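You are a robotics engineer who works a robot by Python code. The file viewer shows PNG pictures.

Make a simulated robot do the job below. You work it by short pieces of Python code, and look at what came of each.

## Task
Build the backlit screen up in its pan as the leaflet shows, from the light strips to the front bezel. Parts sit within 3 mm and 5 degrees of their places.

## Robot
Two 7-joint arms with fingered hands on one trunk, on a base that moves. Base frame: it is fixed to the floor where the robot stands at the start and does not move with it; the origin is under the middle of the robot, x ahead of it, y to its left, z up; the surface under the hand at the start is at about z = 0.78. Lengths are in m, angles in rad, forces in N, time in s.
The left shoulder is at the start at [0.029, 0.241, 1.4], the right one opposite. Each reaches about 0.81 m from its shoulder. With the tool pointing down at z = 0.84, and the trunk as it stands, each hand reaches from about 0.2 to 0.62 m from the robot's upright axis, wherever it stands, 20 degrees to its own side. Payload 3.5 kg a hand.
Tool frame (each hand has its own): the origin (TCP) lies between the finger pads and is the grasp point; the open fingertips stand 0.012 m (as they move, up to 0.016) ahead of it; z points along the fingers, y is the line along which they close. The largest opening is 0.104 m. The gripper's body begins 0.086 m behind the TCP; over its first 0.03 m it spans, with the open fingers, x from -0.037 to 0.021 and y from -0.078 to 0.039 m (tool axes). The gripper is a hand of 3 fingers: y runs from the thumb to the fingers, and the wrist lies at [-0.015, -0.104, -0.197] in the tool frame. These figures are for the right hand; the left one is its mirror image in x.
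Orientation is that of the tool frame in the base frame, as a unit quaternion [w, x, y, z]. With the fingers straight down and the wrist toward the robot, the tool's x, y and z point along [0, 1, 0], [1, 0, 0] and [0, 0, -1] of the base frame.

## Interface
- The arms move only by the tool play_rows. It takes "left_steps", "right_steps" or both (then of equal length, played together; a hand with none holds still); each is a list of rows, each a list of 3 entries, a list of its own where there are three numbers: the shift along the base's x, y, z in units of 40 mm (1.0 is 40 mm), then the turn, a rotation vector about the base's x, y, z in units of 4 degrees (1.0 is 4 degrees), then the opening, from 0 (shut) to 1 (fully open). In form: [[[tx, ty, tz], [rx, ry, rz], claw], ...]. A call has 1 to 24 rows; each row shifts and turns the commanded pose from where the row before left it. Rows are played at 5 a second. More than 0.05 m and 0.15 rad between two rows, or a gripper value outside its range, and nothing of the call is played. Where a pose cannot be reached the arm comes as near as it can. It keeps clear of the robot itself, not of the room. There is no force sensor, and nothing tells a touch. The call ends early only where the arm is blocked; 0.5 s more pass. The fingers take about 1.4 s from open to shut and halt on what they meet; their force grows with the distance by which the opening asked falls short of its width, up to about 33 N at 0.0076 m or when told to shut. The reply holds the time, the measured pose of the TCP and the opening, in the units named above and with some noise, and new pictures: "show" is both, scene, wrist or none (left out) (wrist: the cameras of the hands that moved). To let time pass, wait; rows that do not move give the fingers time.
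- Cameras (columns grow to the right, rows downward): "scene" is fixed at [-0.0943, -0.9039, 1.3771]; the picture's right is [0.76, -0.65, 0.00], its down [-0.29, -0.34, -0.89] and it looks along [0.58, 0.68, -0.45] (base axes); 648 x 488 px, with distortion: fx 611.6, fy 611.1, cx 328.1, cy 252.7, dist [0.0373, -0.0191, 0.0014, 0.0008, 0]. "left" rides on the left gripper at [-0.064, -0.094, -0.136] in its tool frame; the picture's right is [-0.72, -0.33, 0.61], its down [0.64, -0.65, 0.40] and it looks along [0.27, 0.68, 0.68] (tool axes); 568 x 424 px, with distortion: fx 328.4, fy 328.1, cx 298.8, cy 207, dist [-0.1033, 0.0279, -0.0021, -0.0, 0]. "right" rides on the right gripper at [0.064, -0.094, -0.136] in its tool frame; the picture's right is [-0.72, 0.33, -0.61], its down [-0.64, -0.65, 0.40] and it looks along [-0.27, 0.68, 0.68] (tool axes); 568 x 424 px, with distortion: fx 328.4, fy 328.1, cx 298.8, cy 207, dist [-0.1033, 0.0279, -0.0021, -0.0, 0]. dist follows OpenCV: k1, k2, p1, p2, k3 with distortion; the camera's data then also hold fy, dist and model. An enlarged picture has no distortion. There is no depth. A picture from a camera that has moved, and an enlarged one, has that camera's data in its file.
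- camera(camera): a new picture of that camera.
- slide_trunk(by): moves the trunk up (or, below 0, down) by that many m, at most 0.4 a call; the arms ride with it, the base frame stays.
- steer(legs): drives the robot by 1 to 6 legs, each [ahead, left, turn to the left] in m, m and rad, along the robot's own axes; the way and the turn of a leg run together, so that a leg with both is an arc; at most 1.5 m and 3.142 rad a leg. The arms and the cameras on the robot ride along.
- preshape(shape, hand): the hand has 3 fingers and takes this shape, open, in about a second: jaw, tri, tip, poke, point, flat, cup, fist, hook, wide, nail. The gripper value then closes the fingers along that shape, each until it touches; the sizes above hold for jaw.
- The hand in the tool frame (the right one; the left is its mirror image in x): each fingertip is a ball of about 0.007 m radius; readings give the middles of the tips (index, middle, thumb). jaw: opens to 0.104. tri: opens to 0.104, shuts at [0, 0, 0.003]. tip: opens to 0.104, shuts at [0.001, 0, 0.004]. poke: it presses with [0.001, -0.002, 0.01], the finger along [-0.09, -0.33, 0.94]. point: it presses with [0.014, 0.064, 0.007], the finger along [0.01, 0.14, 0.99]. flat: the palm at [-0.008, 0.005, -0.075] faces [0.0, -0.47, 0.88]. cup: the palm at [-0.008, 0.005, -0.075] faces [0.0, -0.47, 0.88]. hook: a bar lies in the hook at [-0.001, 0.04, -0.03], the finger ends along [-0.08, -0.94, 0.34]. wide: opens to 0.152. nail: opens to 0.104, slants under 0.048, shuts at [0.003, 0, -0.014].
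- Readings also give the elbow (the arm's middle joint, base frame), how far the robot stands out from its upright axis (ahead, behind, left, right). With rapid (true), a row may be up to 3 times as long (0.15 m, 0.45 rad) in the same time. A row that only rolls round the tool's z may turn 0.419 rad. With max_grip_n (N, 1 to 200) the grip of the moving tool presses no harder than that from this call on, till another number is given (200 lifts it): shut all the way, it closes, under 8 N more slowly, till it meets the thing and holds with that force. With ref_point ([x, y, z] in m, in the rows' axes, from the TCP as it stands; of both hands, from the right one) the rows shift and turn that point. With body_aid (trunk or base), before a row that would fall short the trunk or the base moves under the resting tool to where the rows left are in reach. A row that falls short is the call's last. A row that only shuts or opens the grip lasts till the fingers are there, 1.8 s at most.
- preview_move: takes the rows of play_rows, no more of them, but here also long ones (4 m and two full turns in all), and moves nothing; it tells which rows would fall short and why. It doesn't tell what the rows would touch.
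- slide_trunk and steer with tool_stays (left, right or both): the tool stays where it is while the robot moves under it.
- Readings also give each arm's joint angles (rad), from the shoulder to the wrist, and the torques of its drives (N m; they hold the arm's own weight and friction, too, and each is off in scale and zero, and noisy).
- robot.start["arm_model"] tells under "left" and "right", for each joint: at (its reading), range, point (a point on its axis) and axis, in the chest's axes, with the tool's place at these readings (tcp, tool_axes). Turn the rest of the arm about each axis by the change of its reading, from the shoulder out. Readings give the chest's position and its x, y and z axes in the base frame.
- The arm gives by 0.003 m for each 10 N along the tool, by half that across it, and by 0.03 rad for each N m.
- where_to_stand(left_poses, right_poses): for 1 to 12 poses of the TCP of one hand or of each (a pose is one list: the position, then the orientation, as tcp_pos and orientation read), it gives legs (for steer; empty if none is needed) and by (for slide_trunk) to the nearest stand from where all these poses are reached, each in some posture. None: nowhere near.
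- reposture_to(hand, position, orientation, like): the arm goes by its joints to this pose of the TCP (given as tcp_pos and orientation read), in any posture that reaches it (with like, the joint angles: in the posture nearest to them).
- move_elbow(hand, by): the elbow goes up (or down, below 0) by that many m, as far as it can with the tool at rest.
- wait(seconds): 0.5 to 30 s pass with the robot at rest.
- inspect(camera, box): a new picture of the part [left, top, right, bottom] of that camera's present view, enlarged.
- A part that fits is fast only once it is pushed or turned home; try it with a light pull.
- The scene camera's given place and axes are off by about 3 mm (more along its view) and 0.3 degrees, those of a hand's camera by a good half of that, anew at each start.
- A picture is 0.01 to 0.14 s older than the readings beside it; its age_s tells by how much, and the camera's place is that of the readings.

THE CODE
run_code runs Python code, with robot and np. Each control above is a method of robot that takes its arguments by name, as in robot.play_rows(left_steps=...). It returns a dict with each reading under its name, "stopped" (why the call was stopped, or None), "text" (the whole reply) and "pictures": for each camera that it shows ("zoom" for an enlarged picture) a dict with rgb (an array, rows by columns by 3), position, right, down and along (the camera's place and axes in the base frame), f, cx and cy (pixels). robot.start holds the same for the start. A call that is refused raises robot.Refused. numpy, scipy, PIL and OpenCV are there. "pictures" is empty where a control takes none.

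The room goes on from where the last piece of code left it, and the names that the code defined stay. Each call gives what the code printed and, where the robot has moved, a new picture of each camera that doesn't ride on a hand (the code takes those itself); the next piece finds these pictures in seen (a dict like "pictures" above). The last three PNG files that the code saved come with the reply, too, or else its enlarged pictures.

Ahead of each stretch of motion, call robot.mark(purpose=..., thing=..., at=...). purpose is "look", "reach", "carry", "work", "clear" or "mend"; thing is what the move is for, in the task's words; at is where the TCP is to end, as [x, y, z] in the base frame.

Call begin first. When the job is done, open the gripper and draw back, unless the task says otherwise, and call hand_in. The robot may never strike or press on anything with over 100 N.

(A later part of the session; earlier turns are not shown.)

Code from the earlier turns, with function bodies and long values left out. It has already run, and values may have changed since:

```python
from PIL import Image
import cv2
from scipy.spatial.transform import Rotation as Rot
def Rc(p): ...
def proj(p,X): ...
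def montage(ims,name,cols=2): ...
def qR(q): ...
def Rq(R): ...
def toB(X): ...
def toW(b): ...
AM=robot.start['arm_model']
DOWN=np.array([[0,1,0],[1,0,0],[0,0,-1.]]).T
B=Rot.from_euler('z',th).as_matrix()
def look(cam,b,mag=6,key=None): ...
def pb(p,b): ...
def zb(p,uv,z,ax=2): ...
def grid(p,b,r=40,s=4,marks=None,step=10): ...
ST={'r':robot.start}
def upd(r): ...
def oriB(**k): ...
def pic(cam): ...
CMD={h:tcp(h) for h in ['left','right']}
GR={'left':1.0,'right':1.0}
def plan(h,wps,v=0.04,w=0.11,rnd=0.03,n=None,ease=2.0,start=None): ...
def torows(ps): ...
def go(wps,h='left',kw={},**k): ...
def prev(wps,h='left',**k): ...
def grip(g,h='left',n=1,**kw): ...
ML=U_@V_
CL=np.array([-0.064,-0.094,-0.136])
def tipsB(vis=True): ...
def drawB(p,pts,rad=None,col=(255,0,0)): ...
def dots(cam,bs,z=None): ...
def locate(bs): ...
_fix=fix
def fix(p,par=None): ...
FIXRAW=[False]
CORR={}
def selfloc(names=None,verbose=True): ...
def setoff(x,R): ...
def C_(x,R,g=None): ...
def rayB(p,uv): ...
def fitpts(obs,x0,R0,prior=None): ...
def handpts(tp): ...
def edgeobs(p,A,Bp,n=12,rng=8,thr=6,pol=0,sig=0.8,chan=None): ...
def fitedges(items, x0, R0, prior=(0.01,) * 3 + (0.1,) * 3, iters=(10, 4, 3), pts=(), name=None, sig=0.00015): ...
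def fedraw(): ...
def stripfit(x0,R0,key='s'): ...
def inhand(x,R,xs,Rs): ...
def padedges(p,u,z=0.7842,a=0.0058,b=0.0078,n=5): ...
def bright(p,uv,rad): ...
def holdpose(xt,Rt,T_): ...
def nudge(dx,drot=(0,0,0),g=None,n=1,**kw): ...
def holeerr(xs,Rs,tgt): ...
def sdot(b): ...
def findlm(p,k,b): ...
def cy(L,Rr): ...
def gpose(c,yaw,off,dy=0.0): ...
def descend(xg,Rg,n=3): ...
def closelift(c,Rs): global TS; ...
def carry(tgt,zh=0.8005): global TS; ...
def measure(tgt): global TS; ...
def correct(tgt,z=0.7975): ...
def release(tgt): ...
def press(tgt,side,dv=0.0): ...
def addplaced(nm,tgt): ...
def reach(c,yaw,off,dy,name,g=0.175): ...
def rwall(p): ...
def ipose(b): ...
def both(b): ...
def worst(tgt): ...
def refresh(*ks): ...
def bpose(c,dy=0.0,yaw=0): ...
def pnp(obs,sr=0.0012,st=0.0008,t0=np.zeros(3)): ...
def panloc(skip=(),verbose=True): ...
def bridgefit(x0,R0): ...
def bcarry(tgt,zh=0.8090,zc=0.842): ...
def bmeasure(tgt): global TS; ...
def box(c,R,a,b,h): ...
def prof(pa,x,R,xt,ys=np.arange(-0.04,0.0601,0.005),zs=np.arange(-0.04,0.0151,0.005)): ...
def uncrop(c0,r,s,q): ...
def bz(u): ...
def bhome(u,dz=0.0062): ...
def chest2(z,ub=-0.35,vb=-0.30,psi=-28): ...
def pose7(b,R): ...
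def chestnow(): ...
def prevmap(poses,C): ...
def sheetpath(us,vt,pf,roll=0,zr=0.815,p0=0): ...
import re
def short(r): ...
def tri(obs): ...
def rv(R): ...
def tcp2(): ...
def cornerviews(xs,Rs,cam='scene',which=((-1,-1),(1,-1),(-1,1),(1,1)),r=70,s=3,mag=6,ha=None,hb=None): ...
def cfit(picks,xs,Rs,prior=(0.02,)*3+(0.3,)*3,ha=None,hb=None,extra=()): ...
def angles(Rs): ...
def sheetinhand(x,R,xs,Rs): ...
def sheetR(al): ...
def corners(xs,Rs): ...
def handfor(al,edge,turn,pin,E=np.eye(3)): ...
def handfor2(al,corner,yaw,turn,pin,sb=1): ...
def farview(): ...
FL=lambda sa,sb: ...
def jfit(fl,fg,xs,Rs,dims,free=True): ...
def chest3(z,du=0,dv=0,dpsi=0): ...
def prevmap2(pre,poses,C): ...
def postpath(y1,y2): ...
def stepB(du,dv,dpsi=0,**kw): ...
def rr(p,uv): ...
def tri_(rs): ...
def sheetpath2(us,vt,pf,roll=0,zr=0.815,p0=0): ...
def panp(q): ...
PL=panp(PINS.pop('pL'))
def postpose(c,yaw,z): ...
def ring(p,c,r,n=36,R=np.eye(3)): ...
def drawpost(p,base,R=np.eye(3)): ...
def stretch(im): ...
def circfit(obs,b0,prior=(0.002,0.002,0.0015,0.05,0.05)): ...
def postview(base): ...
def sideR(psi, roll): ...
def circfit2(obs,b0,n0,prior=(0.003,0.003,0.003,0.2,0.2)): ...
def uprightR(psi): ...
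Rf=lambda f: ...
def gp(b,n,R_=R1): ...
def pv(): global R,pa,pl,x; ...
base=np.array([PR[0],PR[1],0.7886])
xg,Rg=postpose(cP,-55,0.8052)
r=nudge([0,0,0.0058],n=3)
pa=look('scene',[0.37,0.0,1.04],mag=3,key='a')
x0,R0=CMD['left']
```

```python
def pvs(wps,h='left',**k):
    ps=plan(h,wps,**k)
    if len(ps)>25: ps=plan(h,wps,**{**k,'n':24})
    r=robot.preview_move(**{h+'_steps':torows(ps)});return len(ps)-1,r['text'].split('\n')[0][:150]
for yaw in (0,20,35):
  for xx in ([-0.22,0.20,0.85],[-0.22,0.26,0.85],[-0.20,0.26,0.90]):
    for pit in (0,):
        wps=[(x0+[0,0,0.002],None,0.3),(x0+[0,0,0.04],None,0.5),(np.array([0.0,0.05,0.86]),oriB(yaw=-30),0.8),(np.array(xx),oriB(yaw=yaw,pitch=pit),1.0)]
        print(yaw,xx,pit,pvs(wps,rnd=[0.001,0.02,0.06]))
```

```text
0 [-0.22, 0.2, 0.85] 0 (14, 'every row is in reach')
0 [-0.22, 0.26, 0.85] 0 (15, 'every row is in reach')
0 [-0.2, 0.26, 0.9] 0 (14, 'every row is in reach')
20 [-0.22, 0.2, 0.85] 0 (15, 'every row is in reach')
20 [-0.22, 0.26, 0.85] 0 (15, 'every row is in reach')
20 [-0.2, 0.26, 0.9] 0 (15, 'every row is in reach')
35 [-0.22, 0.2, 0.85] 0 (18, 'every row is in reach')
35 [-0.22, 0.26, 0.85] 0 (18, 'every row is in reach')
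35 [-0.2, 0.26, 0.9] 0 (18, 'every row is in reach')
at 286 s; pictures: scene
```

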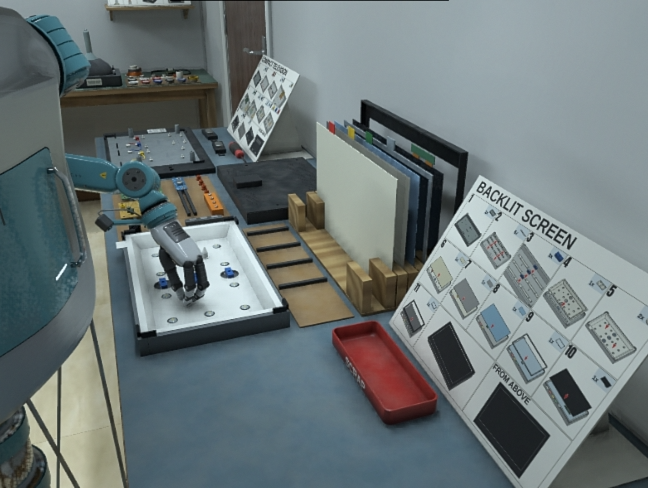

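```python
xx=np.array([-0.22,0.20,0.86])
robot.mark(purpose='clear',thing='second post',at=[float(t) for t in toW(xx)])
r=grip(0.3,max_grip_n=200)
r=go([(x0+[0,0,0.042],None,0.45),(np.array([0.0,0.05,0.865]),oriB(yaw=-30),0.8),(xx,oriB(yaw=30),1.0)],rnd=[0.015,0.06])
pl=pic('left');Image.fromarray(pl['rgb']).resize((1420,1060),Image.LANCZOS).save('m1.png')
pa=look('scene',base+[0,0,0.005],key='a');pb_=look('scene',np.r_[PL[:2],0.7936],key='b')
montage([grid(pa,base+[0,0,0.008],50,6,marks=list(ring(pa,base+[0,0,0.0012],0.0085,n=8))+[pb(pa,base+[0,0,0.0243])]),grid(pb_,np.r_[PL[:2],0.7966],50,6,marks=list(ring(pb_,np.r_[PL[:2],0.7898],0.0085,n=8))+[pb(pb_,np.r_[PL[:2],0.8129])])],'m2.png')
```

```text
left rows 1 t 287.7 at [-0.0337 -0.0948  0.8076] err mm [ 1.04 -0.07 -0.83] deg [-0.1  -0.24  0.21] w 0.0313 q [-0.93  0.3   0.52  2.32 -2.08  0.9   2.34]
left rows 17 t 291.3 at [-0.2196  0.2006  0.8608] err mm [0.43 0.62 0.79] deg [ 0.14 -0.39  0.11] w 0.1026 q [-1.16 -0.35  1.23  2.02 -1.72  0.72  2.62]
at 291 s; pictures: scene, m1.png, m2.png
```

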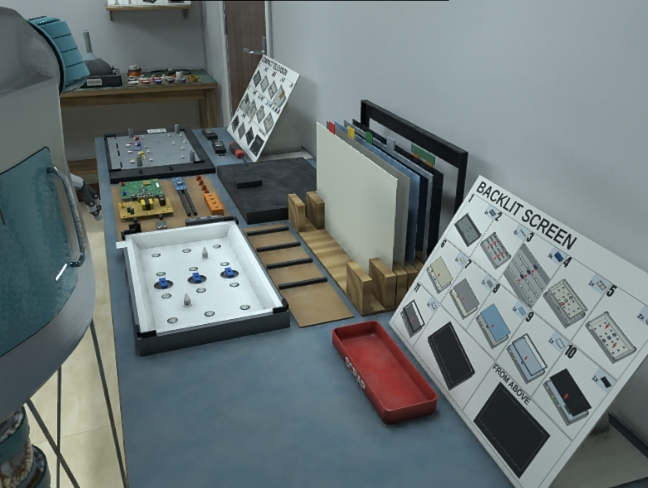

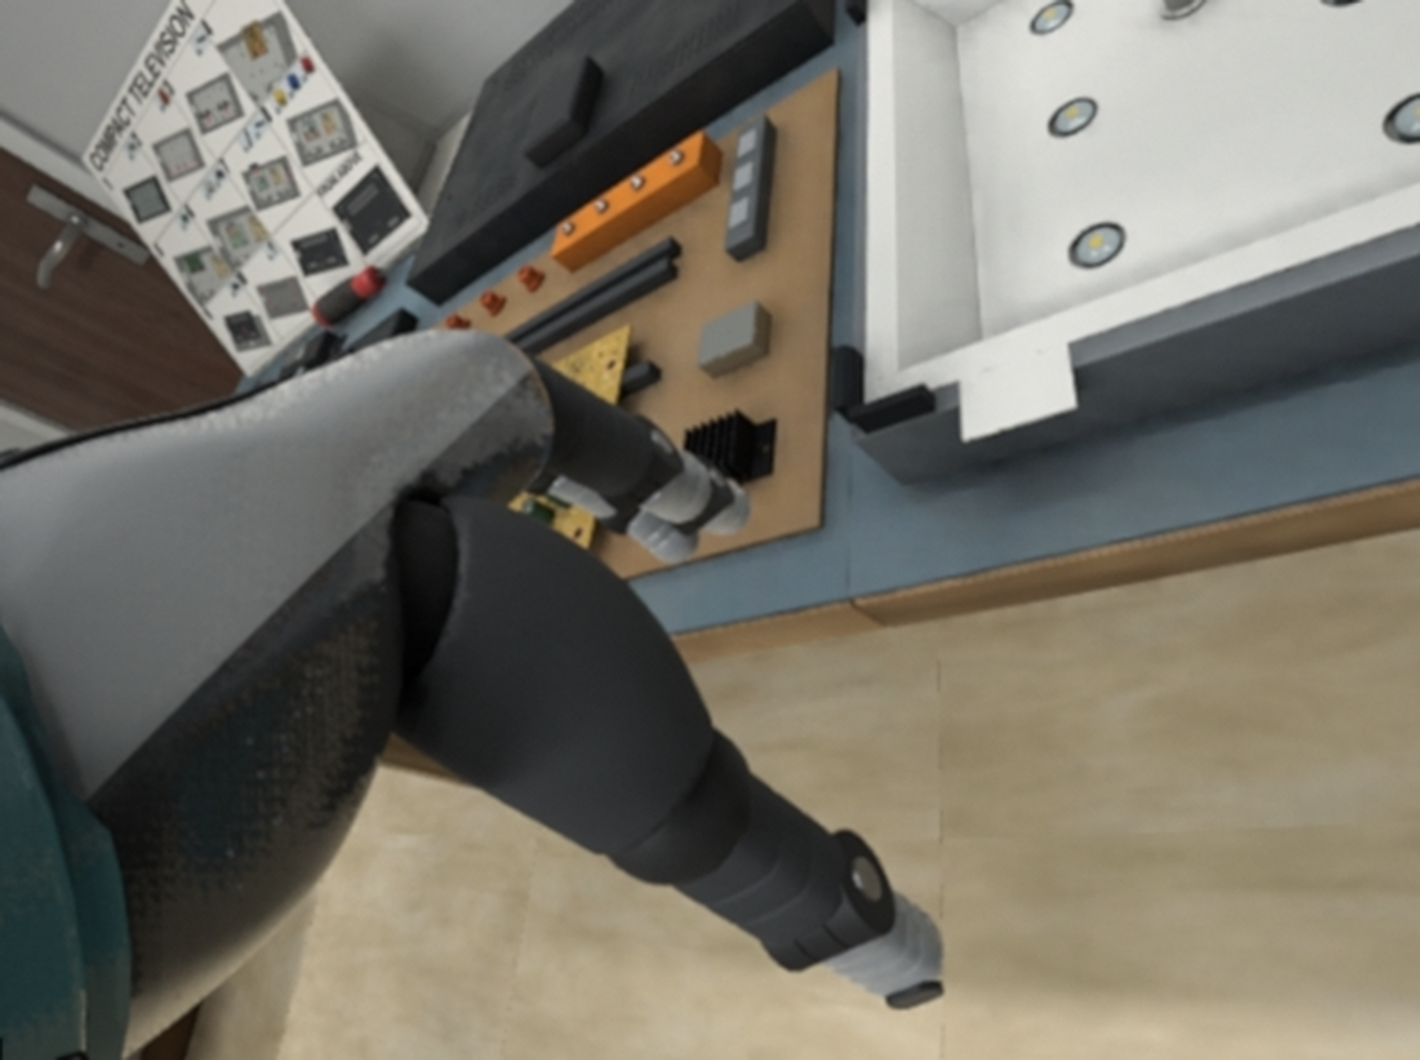

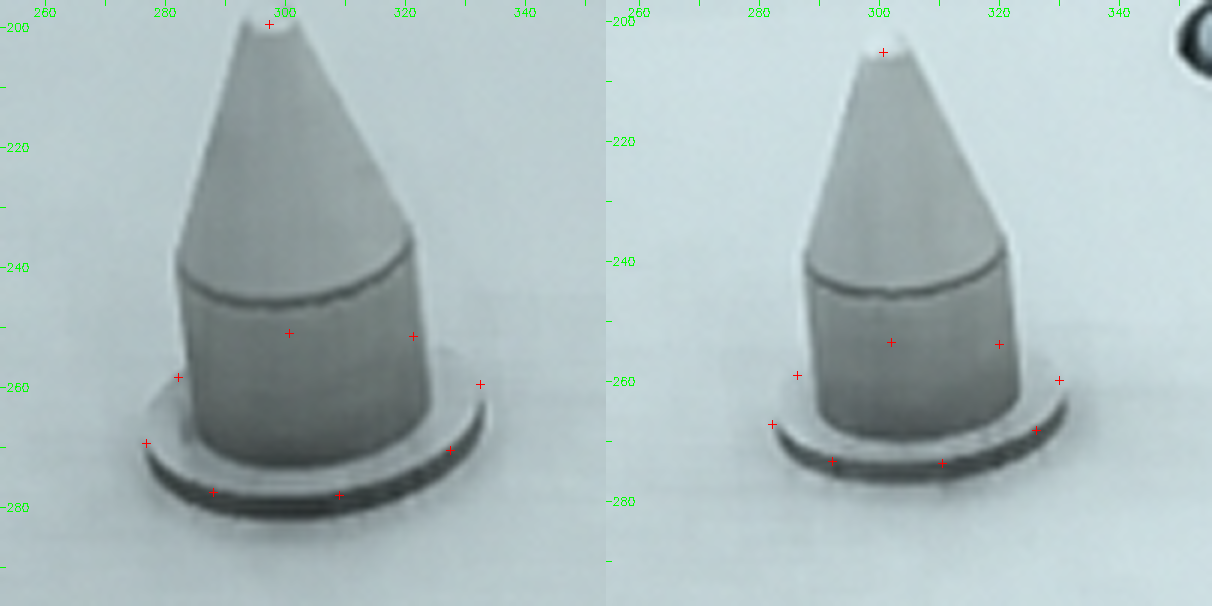

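```python
def floormap(p,z=0.0,ur=(-1.2,0.6),vr=(-0.6,1.8),res=0.002):
    us=np.arange(ur[1],ur[0],-res);vs=np.arange(vr[1],vr[0],-res);V,U=np.meshgrid(vs,us)
    Xw=toW(np.c_[U.ravel(),V.ravel(),np.full(U.size,z)]);q=fix(p);c=(Xw-q['position'])@Rc(q).T
    uv=proj(q,Xw);bad=(c[:,2]<=0)|(np.hypot(c[:,0],c[:,1])/np.abs(c[:,2])>1.4);uv[bad]=-10
    im=cv2.remap(p['rgb'],uv[:,0].reshape(U.shape).astype(np.float32),uv[:,1].reshape(U.shape).astype(np.float32),cv2.INTER_LINEAR)
    for u in np.arange(np.ceil(ur[0]*5)/5,ur[1],0.2):
        y=int((ur[1]-u)/res);cv2.line(im,(0,y),(im.shape[1],y),(0,255,0),1);cv2.putText(im,'u%.1f'%u,(2,y-2),0,0.45,(0,255,0),1)
    for v in np.arange(np.ceil(vr[0]*5)/5,vr[1],0.2):
        x_=int((vr[1]-v)/res);cv2.line(im,(x_,0),(x_,im.shape[0]),(0,255,0),1);cv2.putText(im,'v%.1f'%v,(x_+2,12),0,0.45,(0,255,0),1)
    return im
Image.fromarray(floormap(pl)).save('m1.png')
ps_=pic('scene');Image.fromarray(floormap(ps_)).save('m2.png')
pz=robot.inspect(camera='left',box=[0,260,220,424])['pictures']['zoom'];Image.fromarray(pz['rgb']).resize((1136,848)).save('m3.png')
```

```text
at 291 s; pictures: m1.png, m2.png, m3.png
```

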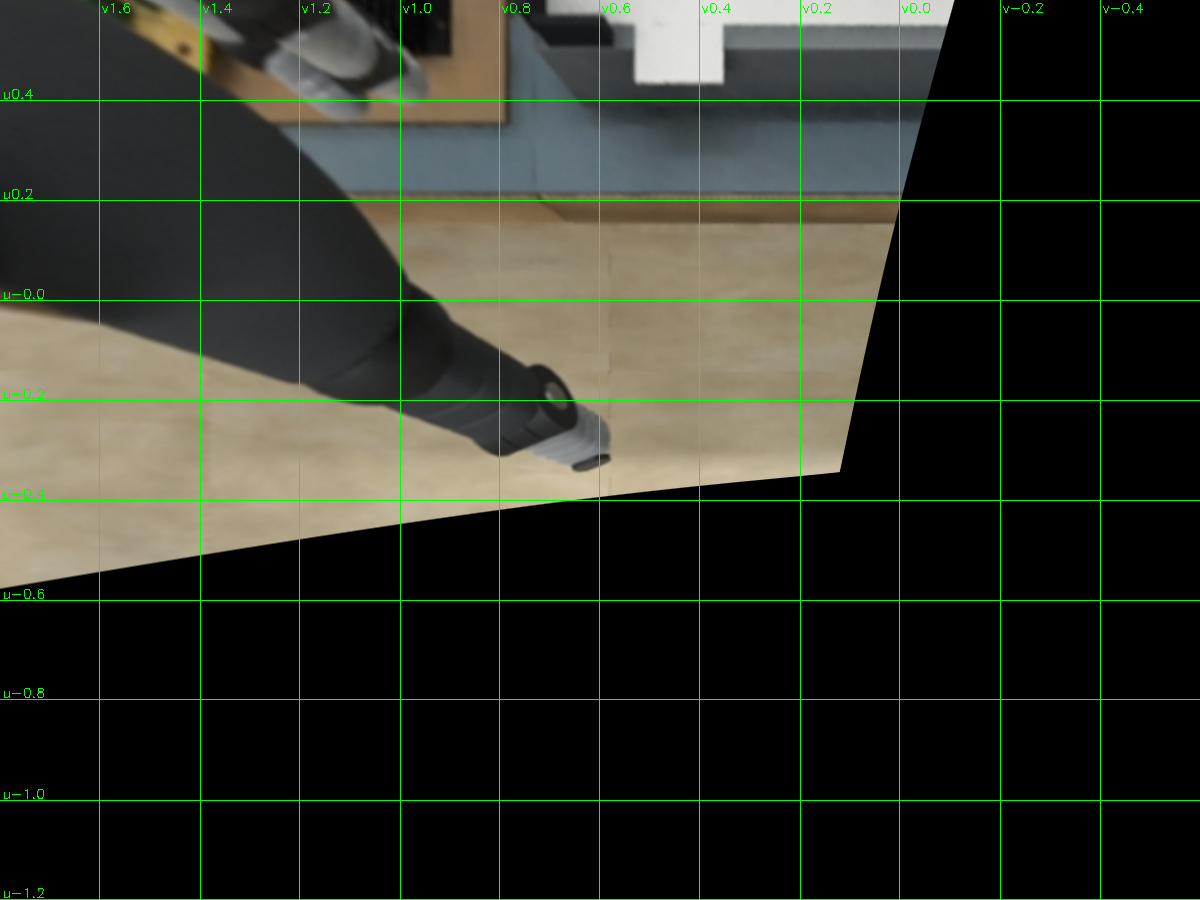

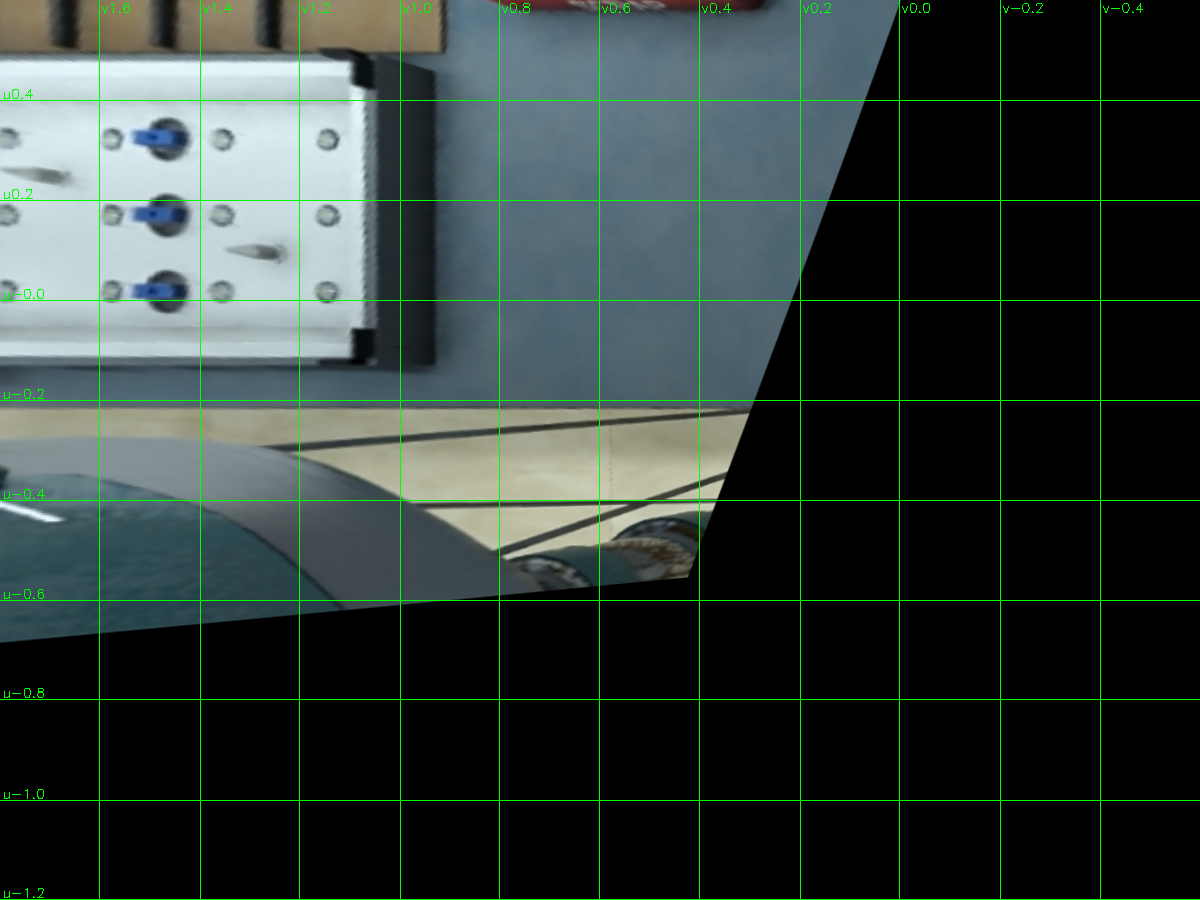

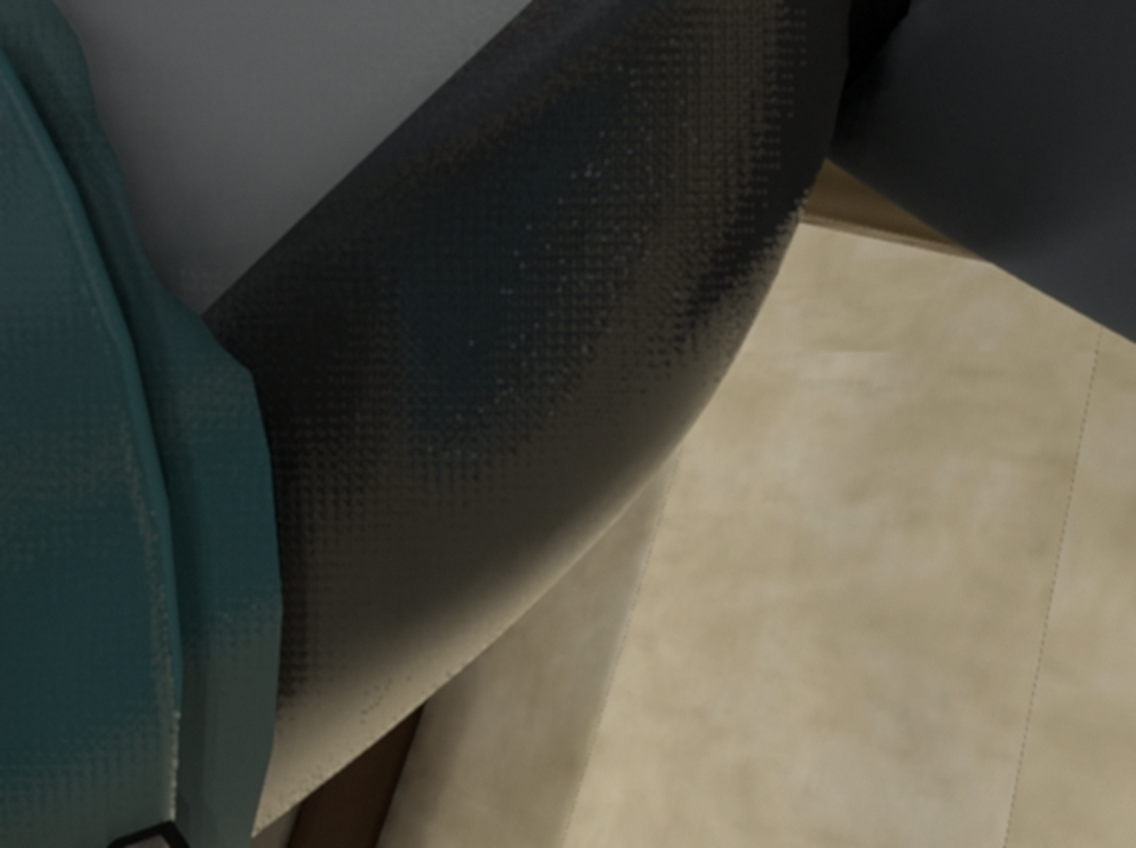

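```python
pz=robot.inspect(camera='scene',box=[0,270,290,488])['pictures']['zoom'];pz['cam']='scene';Image.fromarray(pz['rgb']).resize((1296,976)).save('m1.png')
print('cam',toB(ps_['position']))
print('leaflet foot',zb(ps_,(390,327),0.779),zb(ps_,(540,486),0.779))
print('right hand px',pb(ps_,[-0.27,-0.70,0.83]),'axis',[pb(ps_,[-0.353,-0.31,z]).round() for z in (0.6,0.7,0.78,0.9,1.0)])
for uv in ((48,460),(95,300),(125,485),(60,370)):
    print(uv,zb(ps_,uv,-0.33,ax=1))
print(ST['r']['stands out'],ST['r']['right_elbow'],ST['r']['left_elbow'])
print(AM['right']['range'])
Image.fromarray(pic('right')['rgb']).resize((1136,848),Image.LANCZOS).save('m2.png')
```

```text
cam [-0.1273 -1.092   1.3771]
leaflet foot [ 0.2946 -0.2752  0.779 ] [ 0.3157 -0.6612  0.779 ]
right hand px [  7.0222 662.3404] axis [array([  5., 521.]), array([-11., 472.]), array([-24., 429.]), array([-47., 357.]), array([-69., 290.])]
(48, 460) [-0.2729 -0.33    0.7131]
(95, 300) [-0.1719 -0.33    0.9598]
(125, 485) [-0.1782 -0.33    0.6281]
(60, 370) [-0.2315 -0.33    0.8617]
[0.333, 0.287, 0.585, 0.354] [-0.3282, -0.1874, 0.9982] [-0.0544, 0.1826, 1.1388]
[[-1.15192, 2.96706], [-0.40143, 2.56563], [-2.56563, 2.56563], [0.03491, 2.51327], [-2.86234, 2.86234], [-2.00713, 2.00713], [-3.00197, 3.00197]]
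at 291 s; pictures: m1.png, m2.png
```

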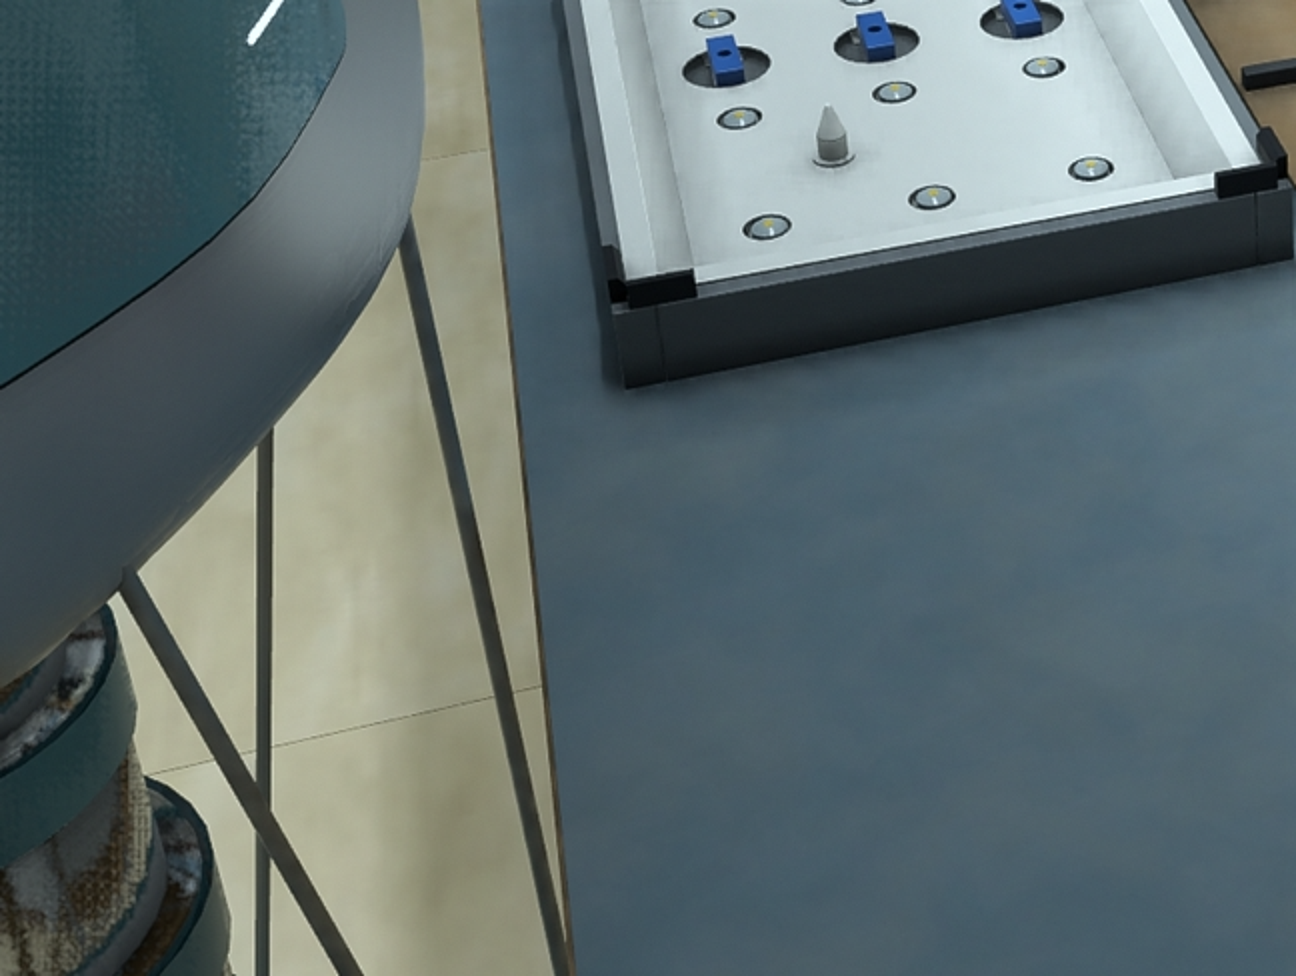

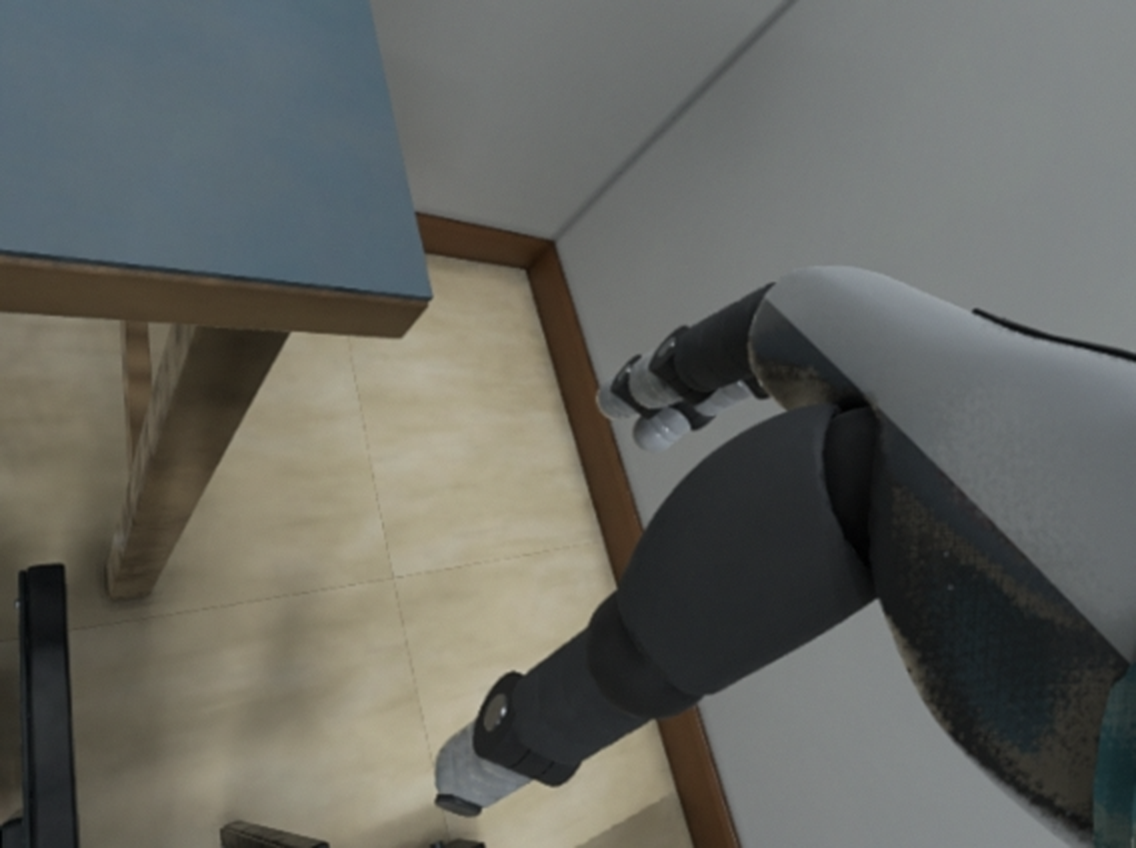

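```python
S_=np.diag([-1.,1,1]);MR=np.array([-S_@ML[0],S_@ML[1],S_@ML[2]]);CR=S_@CL
def toolof(p):
    M_,C0=(MR,CR) if p.get('cam')=='right' else (ML,CL)
    U_,_,V_=np.linalg.svd(Rc(p).T@M_);R=U_@V_;return toB(p['position']-R@C0),B.T@R
def tcp(h='left'):return toolof(pic(h))
H='right'
def tcp2(h=None):
    h=h or H;x,R=tcp(h);return 0.5*(x+toB(ST['r'][h+'_tcp_pos'])),R
def fix(p,par=None):
    q=_fix(p,par)
    if p.get('cam') in('left','right') and par is None and not FIXRAW[0]:
        c=CORR.get(tuple(p['position']))
        if c is not None:
            dR=Rot.from_rotvec(c[3:]).as_matrix();q['position']=q['position']+c[:3]
            for a in ['right','down','along']:q[a]=dR@q[a]
    return q
x,R=tcp2();print(x,rv(R@DOWN.T),toB(ST['r']['right_tcp_pos']),rv(B.T@qR(ST['r']['right_orientation'])@DOWN.T))
CMD['right']=(x,oriB(yaw=-45));GR['right']=1.0
pr=pic('right');print('wall',zb(pr,(263,133),0),zb(pr,(340,400),0))
def robot2B(ah,lf,z,stand=None):
    if stand is None:
        xy=ST['r']['robot x, y, heading'];a=toB([xy[0],xy[1],0]);psi=xy[2]-np.arctan2(B[1,0],B[0,0])
    else:a=np.array([stand[0],stand[1],0]);psi=np.radians(stand[2])
    return a+[ah*np.cos(psi)-lf*np.sin(psi),ah*np.sin(psi)+lf*np.cos(psi),z],np.degrees(psi)
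xr,psi=robot2B(0.29,-0.44,0.94);print(xr,psi)
print(pvs([(xr,oriB(yaw=psi-28),0.5)],h='right'))
```

```text
[-0.2708 -0.7036  0.8278] [  0.12  -0.15 -44.75] [-0.2711 -0.7038  0.8273] [  0.1   -0.07 -44.78]
wall [ 0.4988 -1.4611  0.    ] [-0.6286 -1.4582  0.    ]
[-0.304 -0.834  0.94 ] -28.01711546073709
(7, 'right hand would fall short: row 2, 3, 4, 5 (row 2: joint 4 at its end (1 is at the shoulder); short by 0.009 m and 0.017 rad; another posture of the ')
at 291 s; pictures: scene
```

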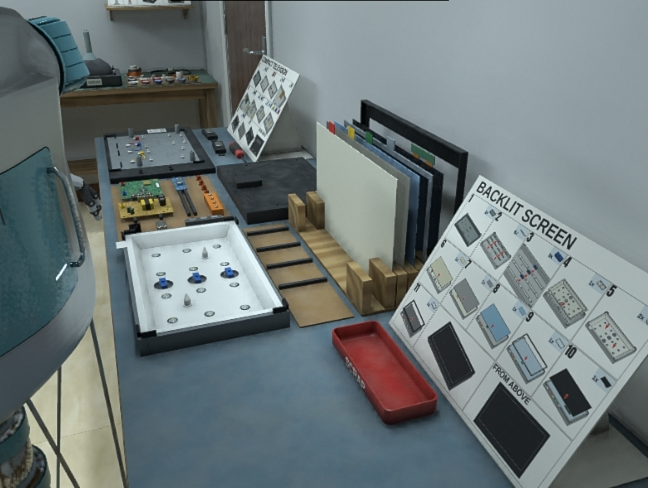

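```python
def standnow():
    xy=ST['r']['robot x, y, heading'];a=toB([xy[0],xy[1],0]);return np.array([a[0],a[1],np.degrees(xy[2]-np.arctan2(B[1,0],B[0,0]))])
def mapto(b,R,stand,dz=0):
    s0=standnow();Rz=Rot.from_euler('z',s0[2]-stand[2],degrees=True).as_matrix()
    return np.r_[s0[:2],-dz]+Rz@(np.array(b,float)-[stand[0],stand[1],0]),Rz@R
def prevR(pre,poses,stand,dz=0):
    ps=[(CMD[H][0],CMD[H][1],0.2)]+[(np.array(b,float),R,0.2) for b,R in pre]+[mapto(b,R,stand,dz)+(0.2,) for b,R in poses]
    return robot.preview_move(**{H+'_steps':torows(ps)})['text'].split('\n')[0][:140]
xr,psi=robot2B(0.32,-0.48,0.92);xm,_=robot2B(0.30,-0.42,0.85);pre=[(xm,oriB(yaw=psi-22)),(xr,oriB(yaw=psi-28))]
print(pvs([(xm,oriB(yaw=psi-22),0.8),(xr,oriB(yaw=psi-28),0.5)],h='right',rnd=0.05))
for nm,us,vt,vas in(('dif',0.3265,0.110,(0.54,0.57,0.60)),('grey',0.350,0.059,(0.50,0.54,0.57))):
    for va in vas:
        for pf in(64,70):
            print(nm,va,pf,prevR(pre,sheetpath2(us,vt,pf),(-0.354,va,28)))
```

```text
(8, 'every row is in reach')
dif 0.54 64 every row is in reach
dif 0.54 70 every row is in reach
dif 0.57 64 every row is in reach
dif 0.57 70 every row is in reach
dif 0.6 64 every row is in reach
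dif 0.6 70 right hand would fall short: row 13 (row 13: joint 6 at its end (1 is at the shoulder); short by 0.011 m and 0.0 rad; the last pose is in re
grey 0.5 64 every row is in reach
grey 0.5 70 every row is in reach
grey 0.54 64 every row is in reach
grey 0.54 70 every row is in reach
grey 0.57 64 every row is in reach
grey 0.57 70 right hand would fall short: row 12, 13 (row 12: joint 6 at its end (1 is at the shoulder); short by 0.009 m and 0.0 rad; the last pose is i
at 291 s; pictures: scene
```

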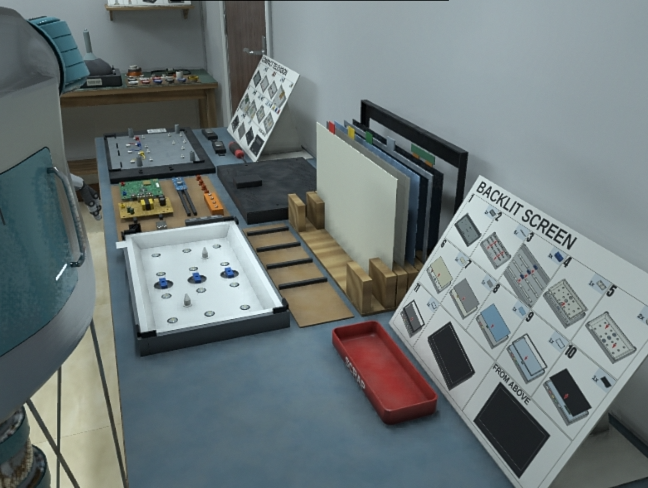

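```python
def sh(t):
    if 'every row' in t:return 'ok'
    m=re.search(r'\(row (\d+): (.{0,16})',t);return (m.group(1)+':'+m.group(2).replace('the arm would ','self').replace('joint ','j')[:5]) if m else t[:20]
for nm,us,vt in(('dif',0.3265,0.110),('grey',0.350,0.059),('blue',0.369,0.0095),('frame',0.393,-0.042),('panel',0.416,-0.13),('bezel',0.45,0.0)):
    for psi_ in (28,38):
        print(nm,psi_,[(va,sh(prevR(pre,sheetpath2(us,vt,66),(-0.354,va,psi_)))) for va in np.round(vt+np.array([0.33,0.36,0.39,0.42,0.46,0.50,0.54]),3).tolist()])
```

```text
dif 28 [(0.44, '7:j4 at'), (0.47, '7:j4 at'), (0.5, '11:selfm'), (0.53, '12:selfm'), (0.57, 'ok'), (0.61, 'ok'), (0.65, '12:the a')]
dif 38 [(0.44, '7:j4 at'), (0.47, '7:j4 at'), (0.5, '9:selfm'), (0.53, '10:selfm'), (0.57, '13:j6 at'), (0.61, '12:j6 at'), (0.65, '12:j6 at')]
grey 28 [(0.389, '7:j4 at'), (0.419, '7:j4 at'), (0.449, '11:selfm'), (0.479, '11:selfm'), (0.519, 'ok'), (0.559, 'ok'), (0.599, '12:the a')]
grey 38 [(0.389, '7:j4 at'), (0.419, '7:j4 at'), (0.449, '9:selfm'), (0.479, '10:selfm'), (0.519, 'ok'), (0.559, '12:j6 at'), (0.599, '12:j6 at')]
blue 28 [(0.34, '7:j4 at'), (0.37, '7:j4 at'), (0.4, '11:selfm'), (0.43, '11:selfm'), (0.47, 'ok'), (0.509, 'ok'), (0.55, '4:j1, 5')]
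blue 38 [(0.34, '7:j4 at'), (0.37, '7:j4 at'), (0.4, '9:selfm'), (0.43, '10:selfm'), (0.47, '13:j6 at'), (0.509, '12:j6 at'), (0.55, '4:the a')]
frame 28 [(0.288, '7:j4 at'), (0.318, '7:j4 at'), (0.348, '11:selfm'), (0.378, '11:selfm'), (0.418, 'ok'), (0.458, '4:the a'), (0.498, '3:the a')]
frame 38 [(0.288, '7:j4 at'), (0.318, '7:j4 at'), (0.348, '9:selfm'), (0.378, '10:selfm'), (0.418, '13:j6 at'), (0.458, '5:the a'), (0.498, '3:the a')]
panel 28 [(0.2, '7:j4 at'), (0.23, '7:j4 at'), (0.26, '10:selfm'), (0.29, '12:selfm'), (0.33, '4:the a'), (0.37, '4:the a'), (0.41, '3:the a')]
panel 38 [(0.2, '7:j4 at'), (0.23, '7:j4 at'), (0.26, '9:selfm'), (0.29, '10:selfm'), (0.33, 'ok'), (0.37, '4:the a'), (0.41, '3:the a')]
bezel 28 [(0.33, '7:j4 at'), (0.36, '7:j4 at'), (0.39, '4:the a'), (0.42, '4:the a'), (0.46, '3:the a'), (0.5, '3:the a'), (0.54, '3:the a')]
bezel 38 [(0.33, '7:j4 at'), (0.36, '7:j4 at'), (0.39, '9:selfm'), (0.42, '5:the a'), (0.46, '4:the a'), (0.5, '3:the a'), (0.54, '3:the a')]
at 291 s; pictures: scene
```

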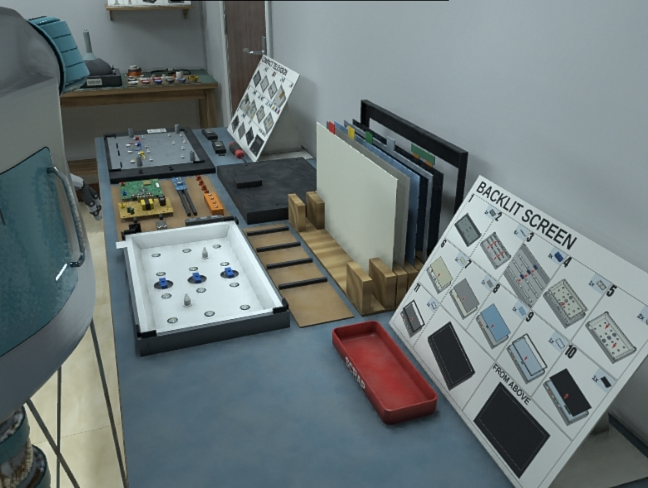

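```python
robot.mark(purpose='reach',thing='diffuser (red tab)',at=[float(t) for t in toW([0.3265,0.110,1.043])])
r=go([(xm,oriB(yaw=psi-22),0.8),(xr,oriB(yaw=psi-28),0.5)],h='right',rnd=0.05)
def legB(du,dv,psi):
    a=np.radians(psi);return [float(np.cos(a)*du+np.sin(a)*dv),float(-np.sin(a)*du+np.cos(a)*dv),0.0]
def ride(s0,s1):
    Rz=Rot.from_euler('z',s1[2]-s0[2],degrees=True).as_matrix()
    for h in CMD:CMD[h]=(np.r_[s1[:2],0]+Rz@(CMD[h][0]-np.r_[s0[:2],0]),Rz@CMD[h][1])
def drive(legs,**kw):
    s0=standnow();r=upd(robot.steer(legs=legs,**kw));s1=standnow();ride(s0,s1);print('stand',s1,r['time'],r['stands out']);return r
s0=standnow()
r=drive([legB(-0.025,0.30,s0[2]),[0.0,0.0,float(np.radians(28-s0[2]))]])
pl=pic('left');Image.fromarray(pl['rgb']).resize((1136,848),Image.LANCZOS).save('m1.png');Image.fromarray(floormap(pl)).save('m2.png')
print(tcp('right')[0],CMD['right'][0],tcp('left')[0],CMD['left'][0])
```

```text
right rows 8 t 293.4 at [-0.2966 -0.8836  0.9205] err mm [-0.31 -0.22  0.45] deg [-0.03 -0.17  0.04] w 0.0519 q [-0.36  0.57  0.66  2.29  0.56 -1.45  0.39]
stand [-0.379  -0.0092 27.5598] 297.8 [0.382, 0.288, 0.585, 0.533]
[ 0.132  -0.2891  0.9205] [ 0.1267 -0.2867  0.92  ] [-0.7222  0.3857  0.8609] [-0.7238  0.3887  0.86  ]
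at 298 s; pictures: scene, m1.png, m2.png
```

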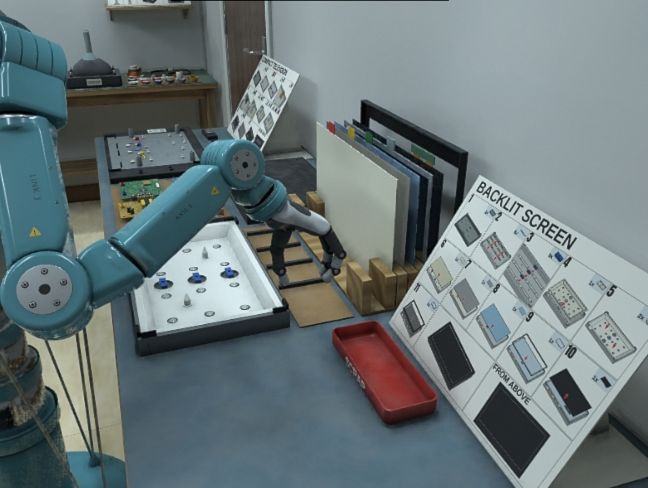

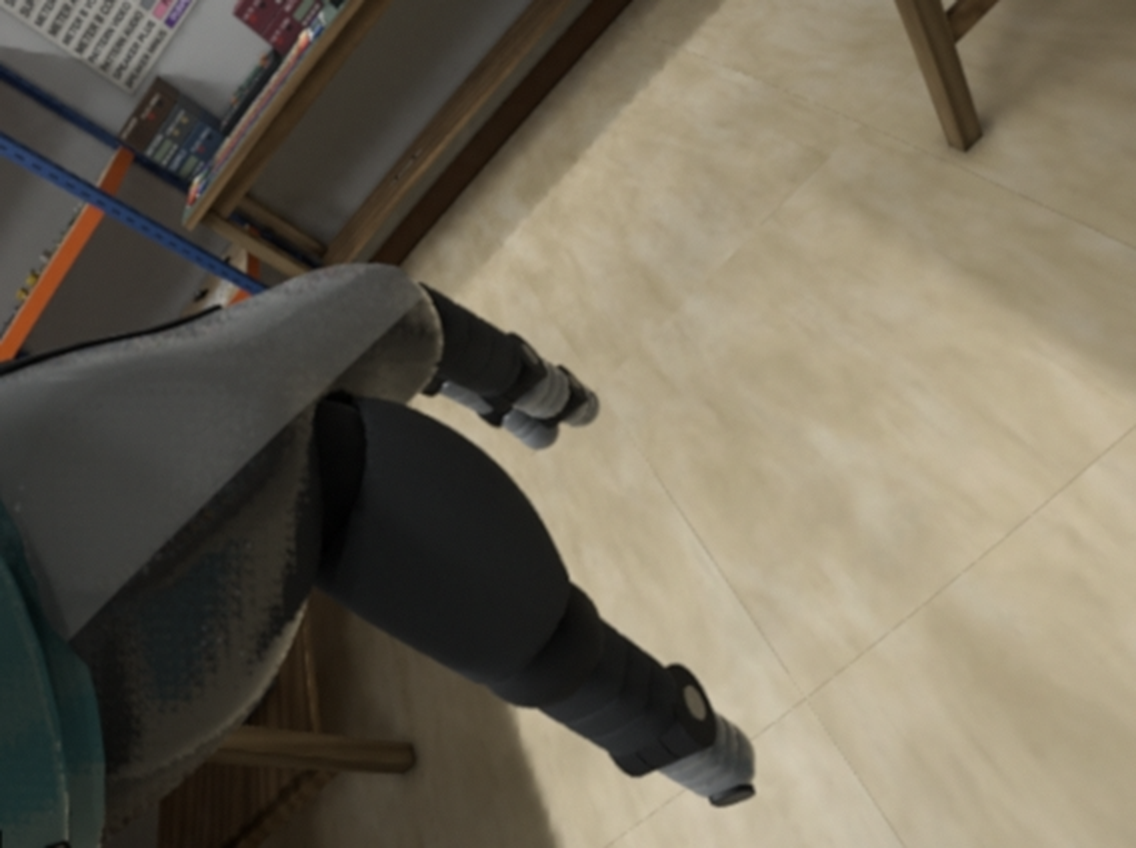

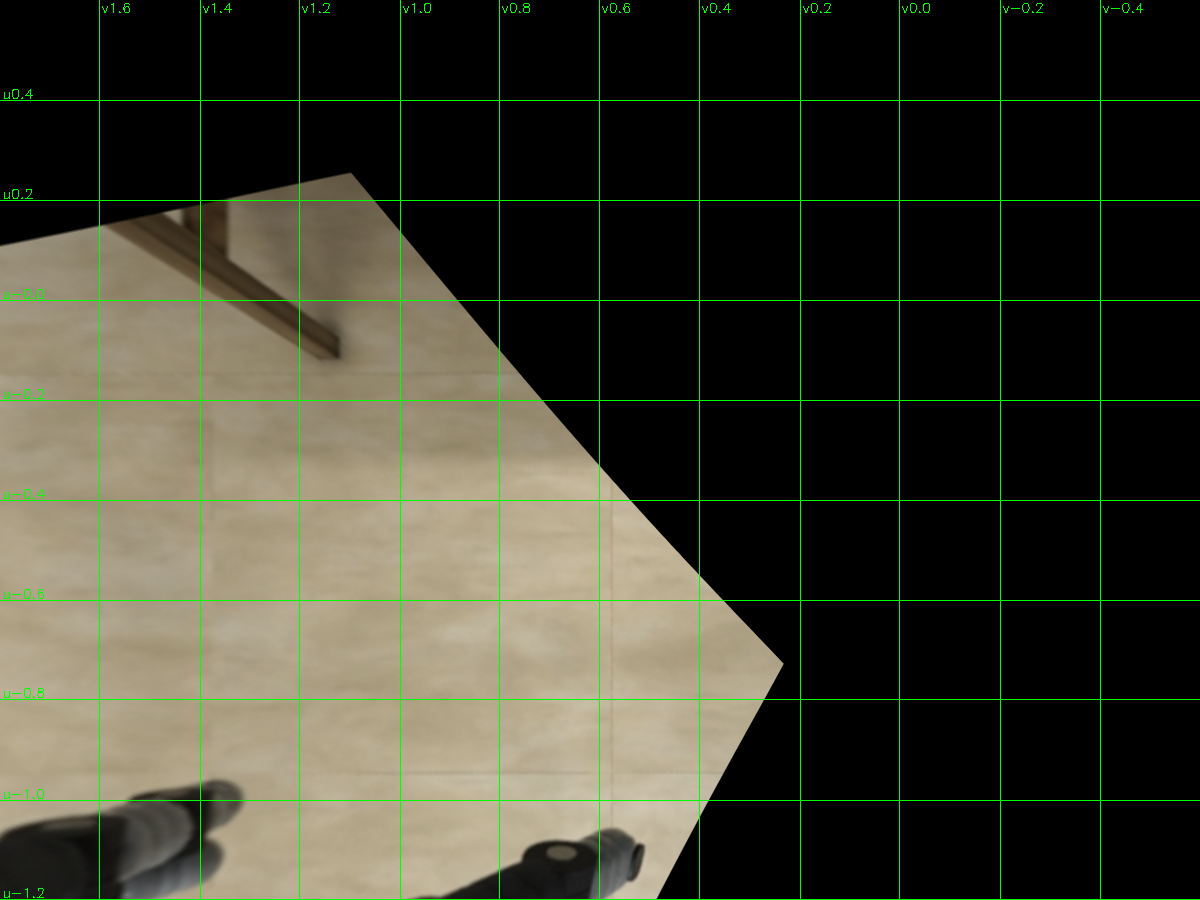

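```python
pr=pic('right');Image.fromarray(pr['rgb']).resize((1136,848),Image.LANCZOS).save('m1.png')
pz=robot.inspect(camera='scene',box=[385,330,565,470])['pictures']['zoom'];Image.fromarray(pz['rgb']).resize((1296,976),Image.LANCZOS).save('m2.png')
print(ST['r']['right_elbow'],toB(ST['r']['right_elbow']))
```

```text
[0.0673, -0.2203, 1.0081] [-0.2155 -0.3951  1.0081]
at 298 s; pictures: m1.png, m2.png
```

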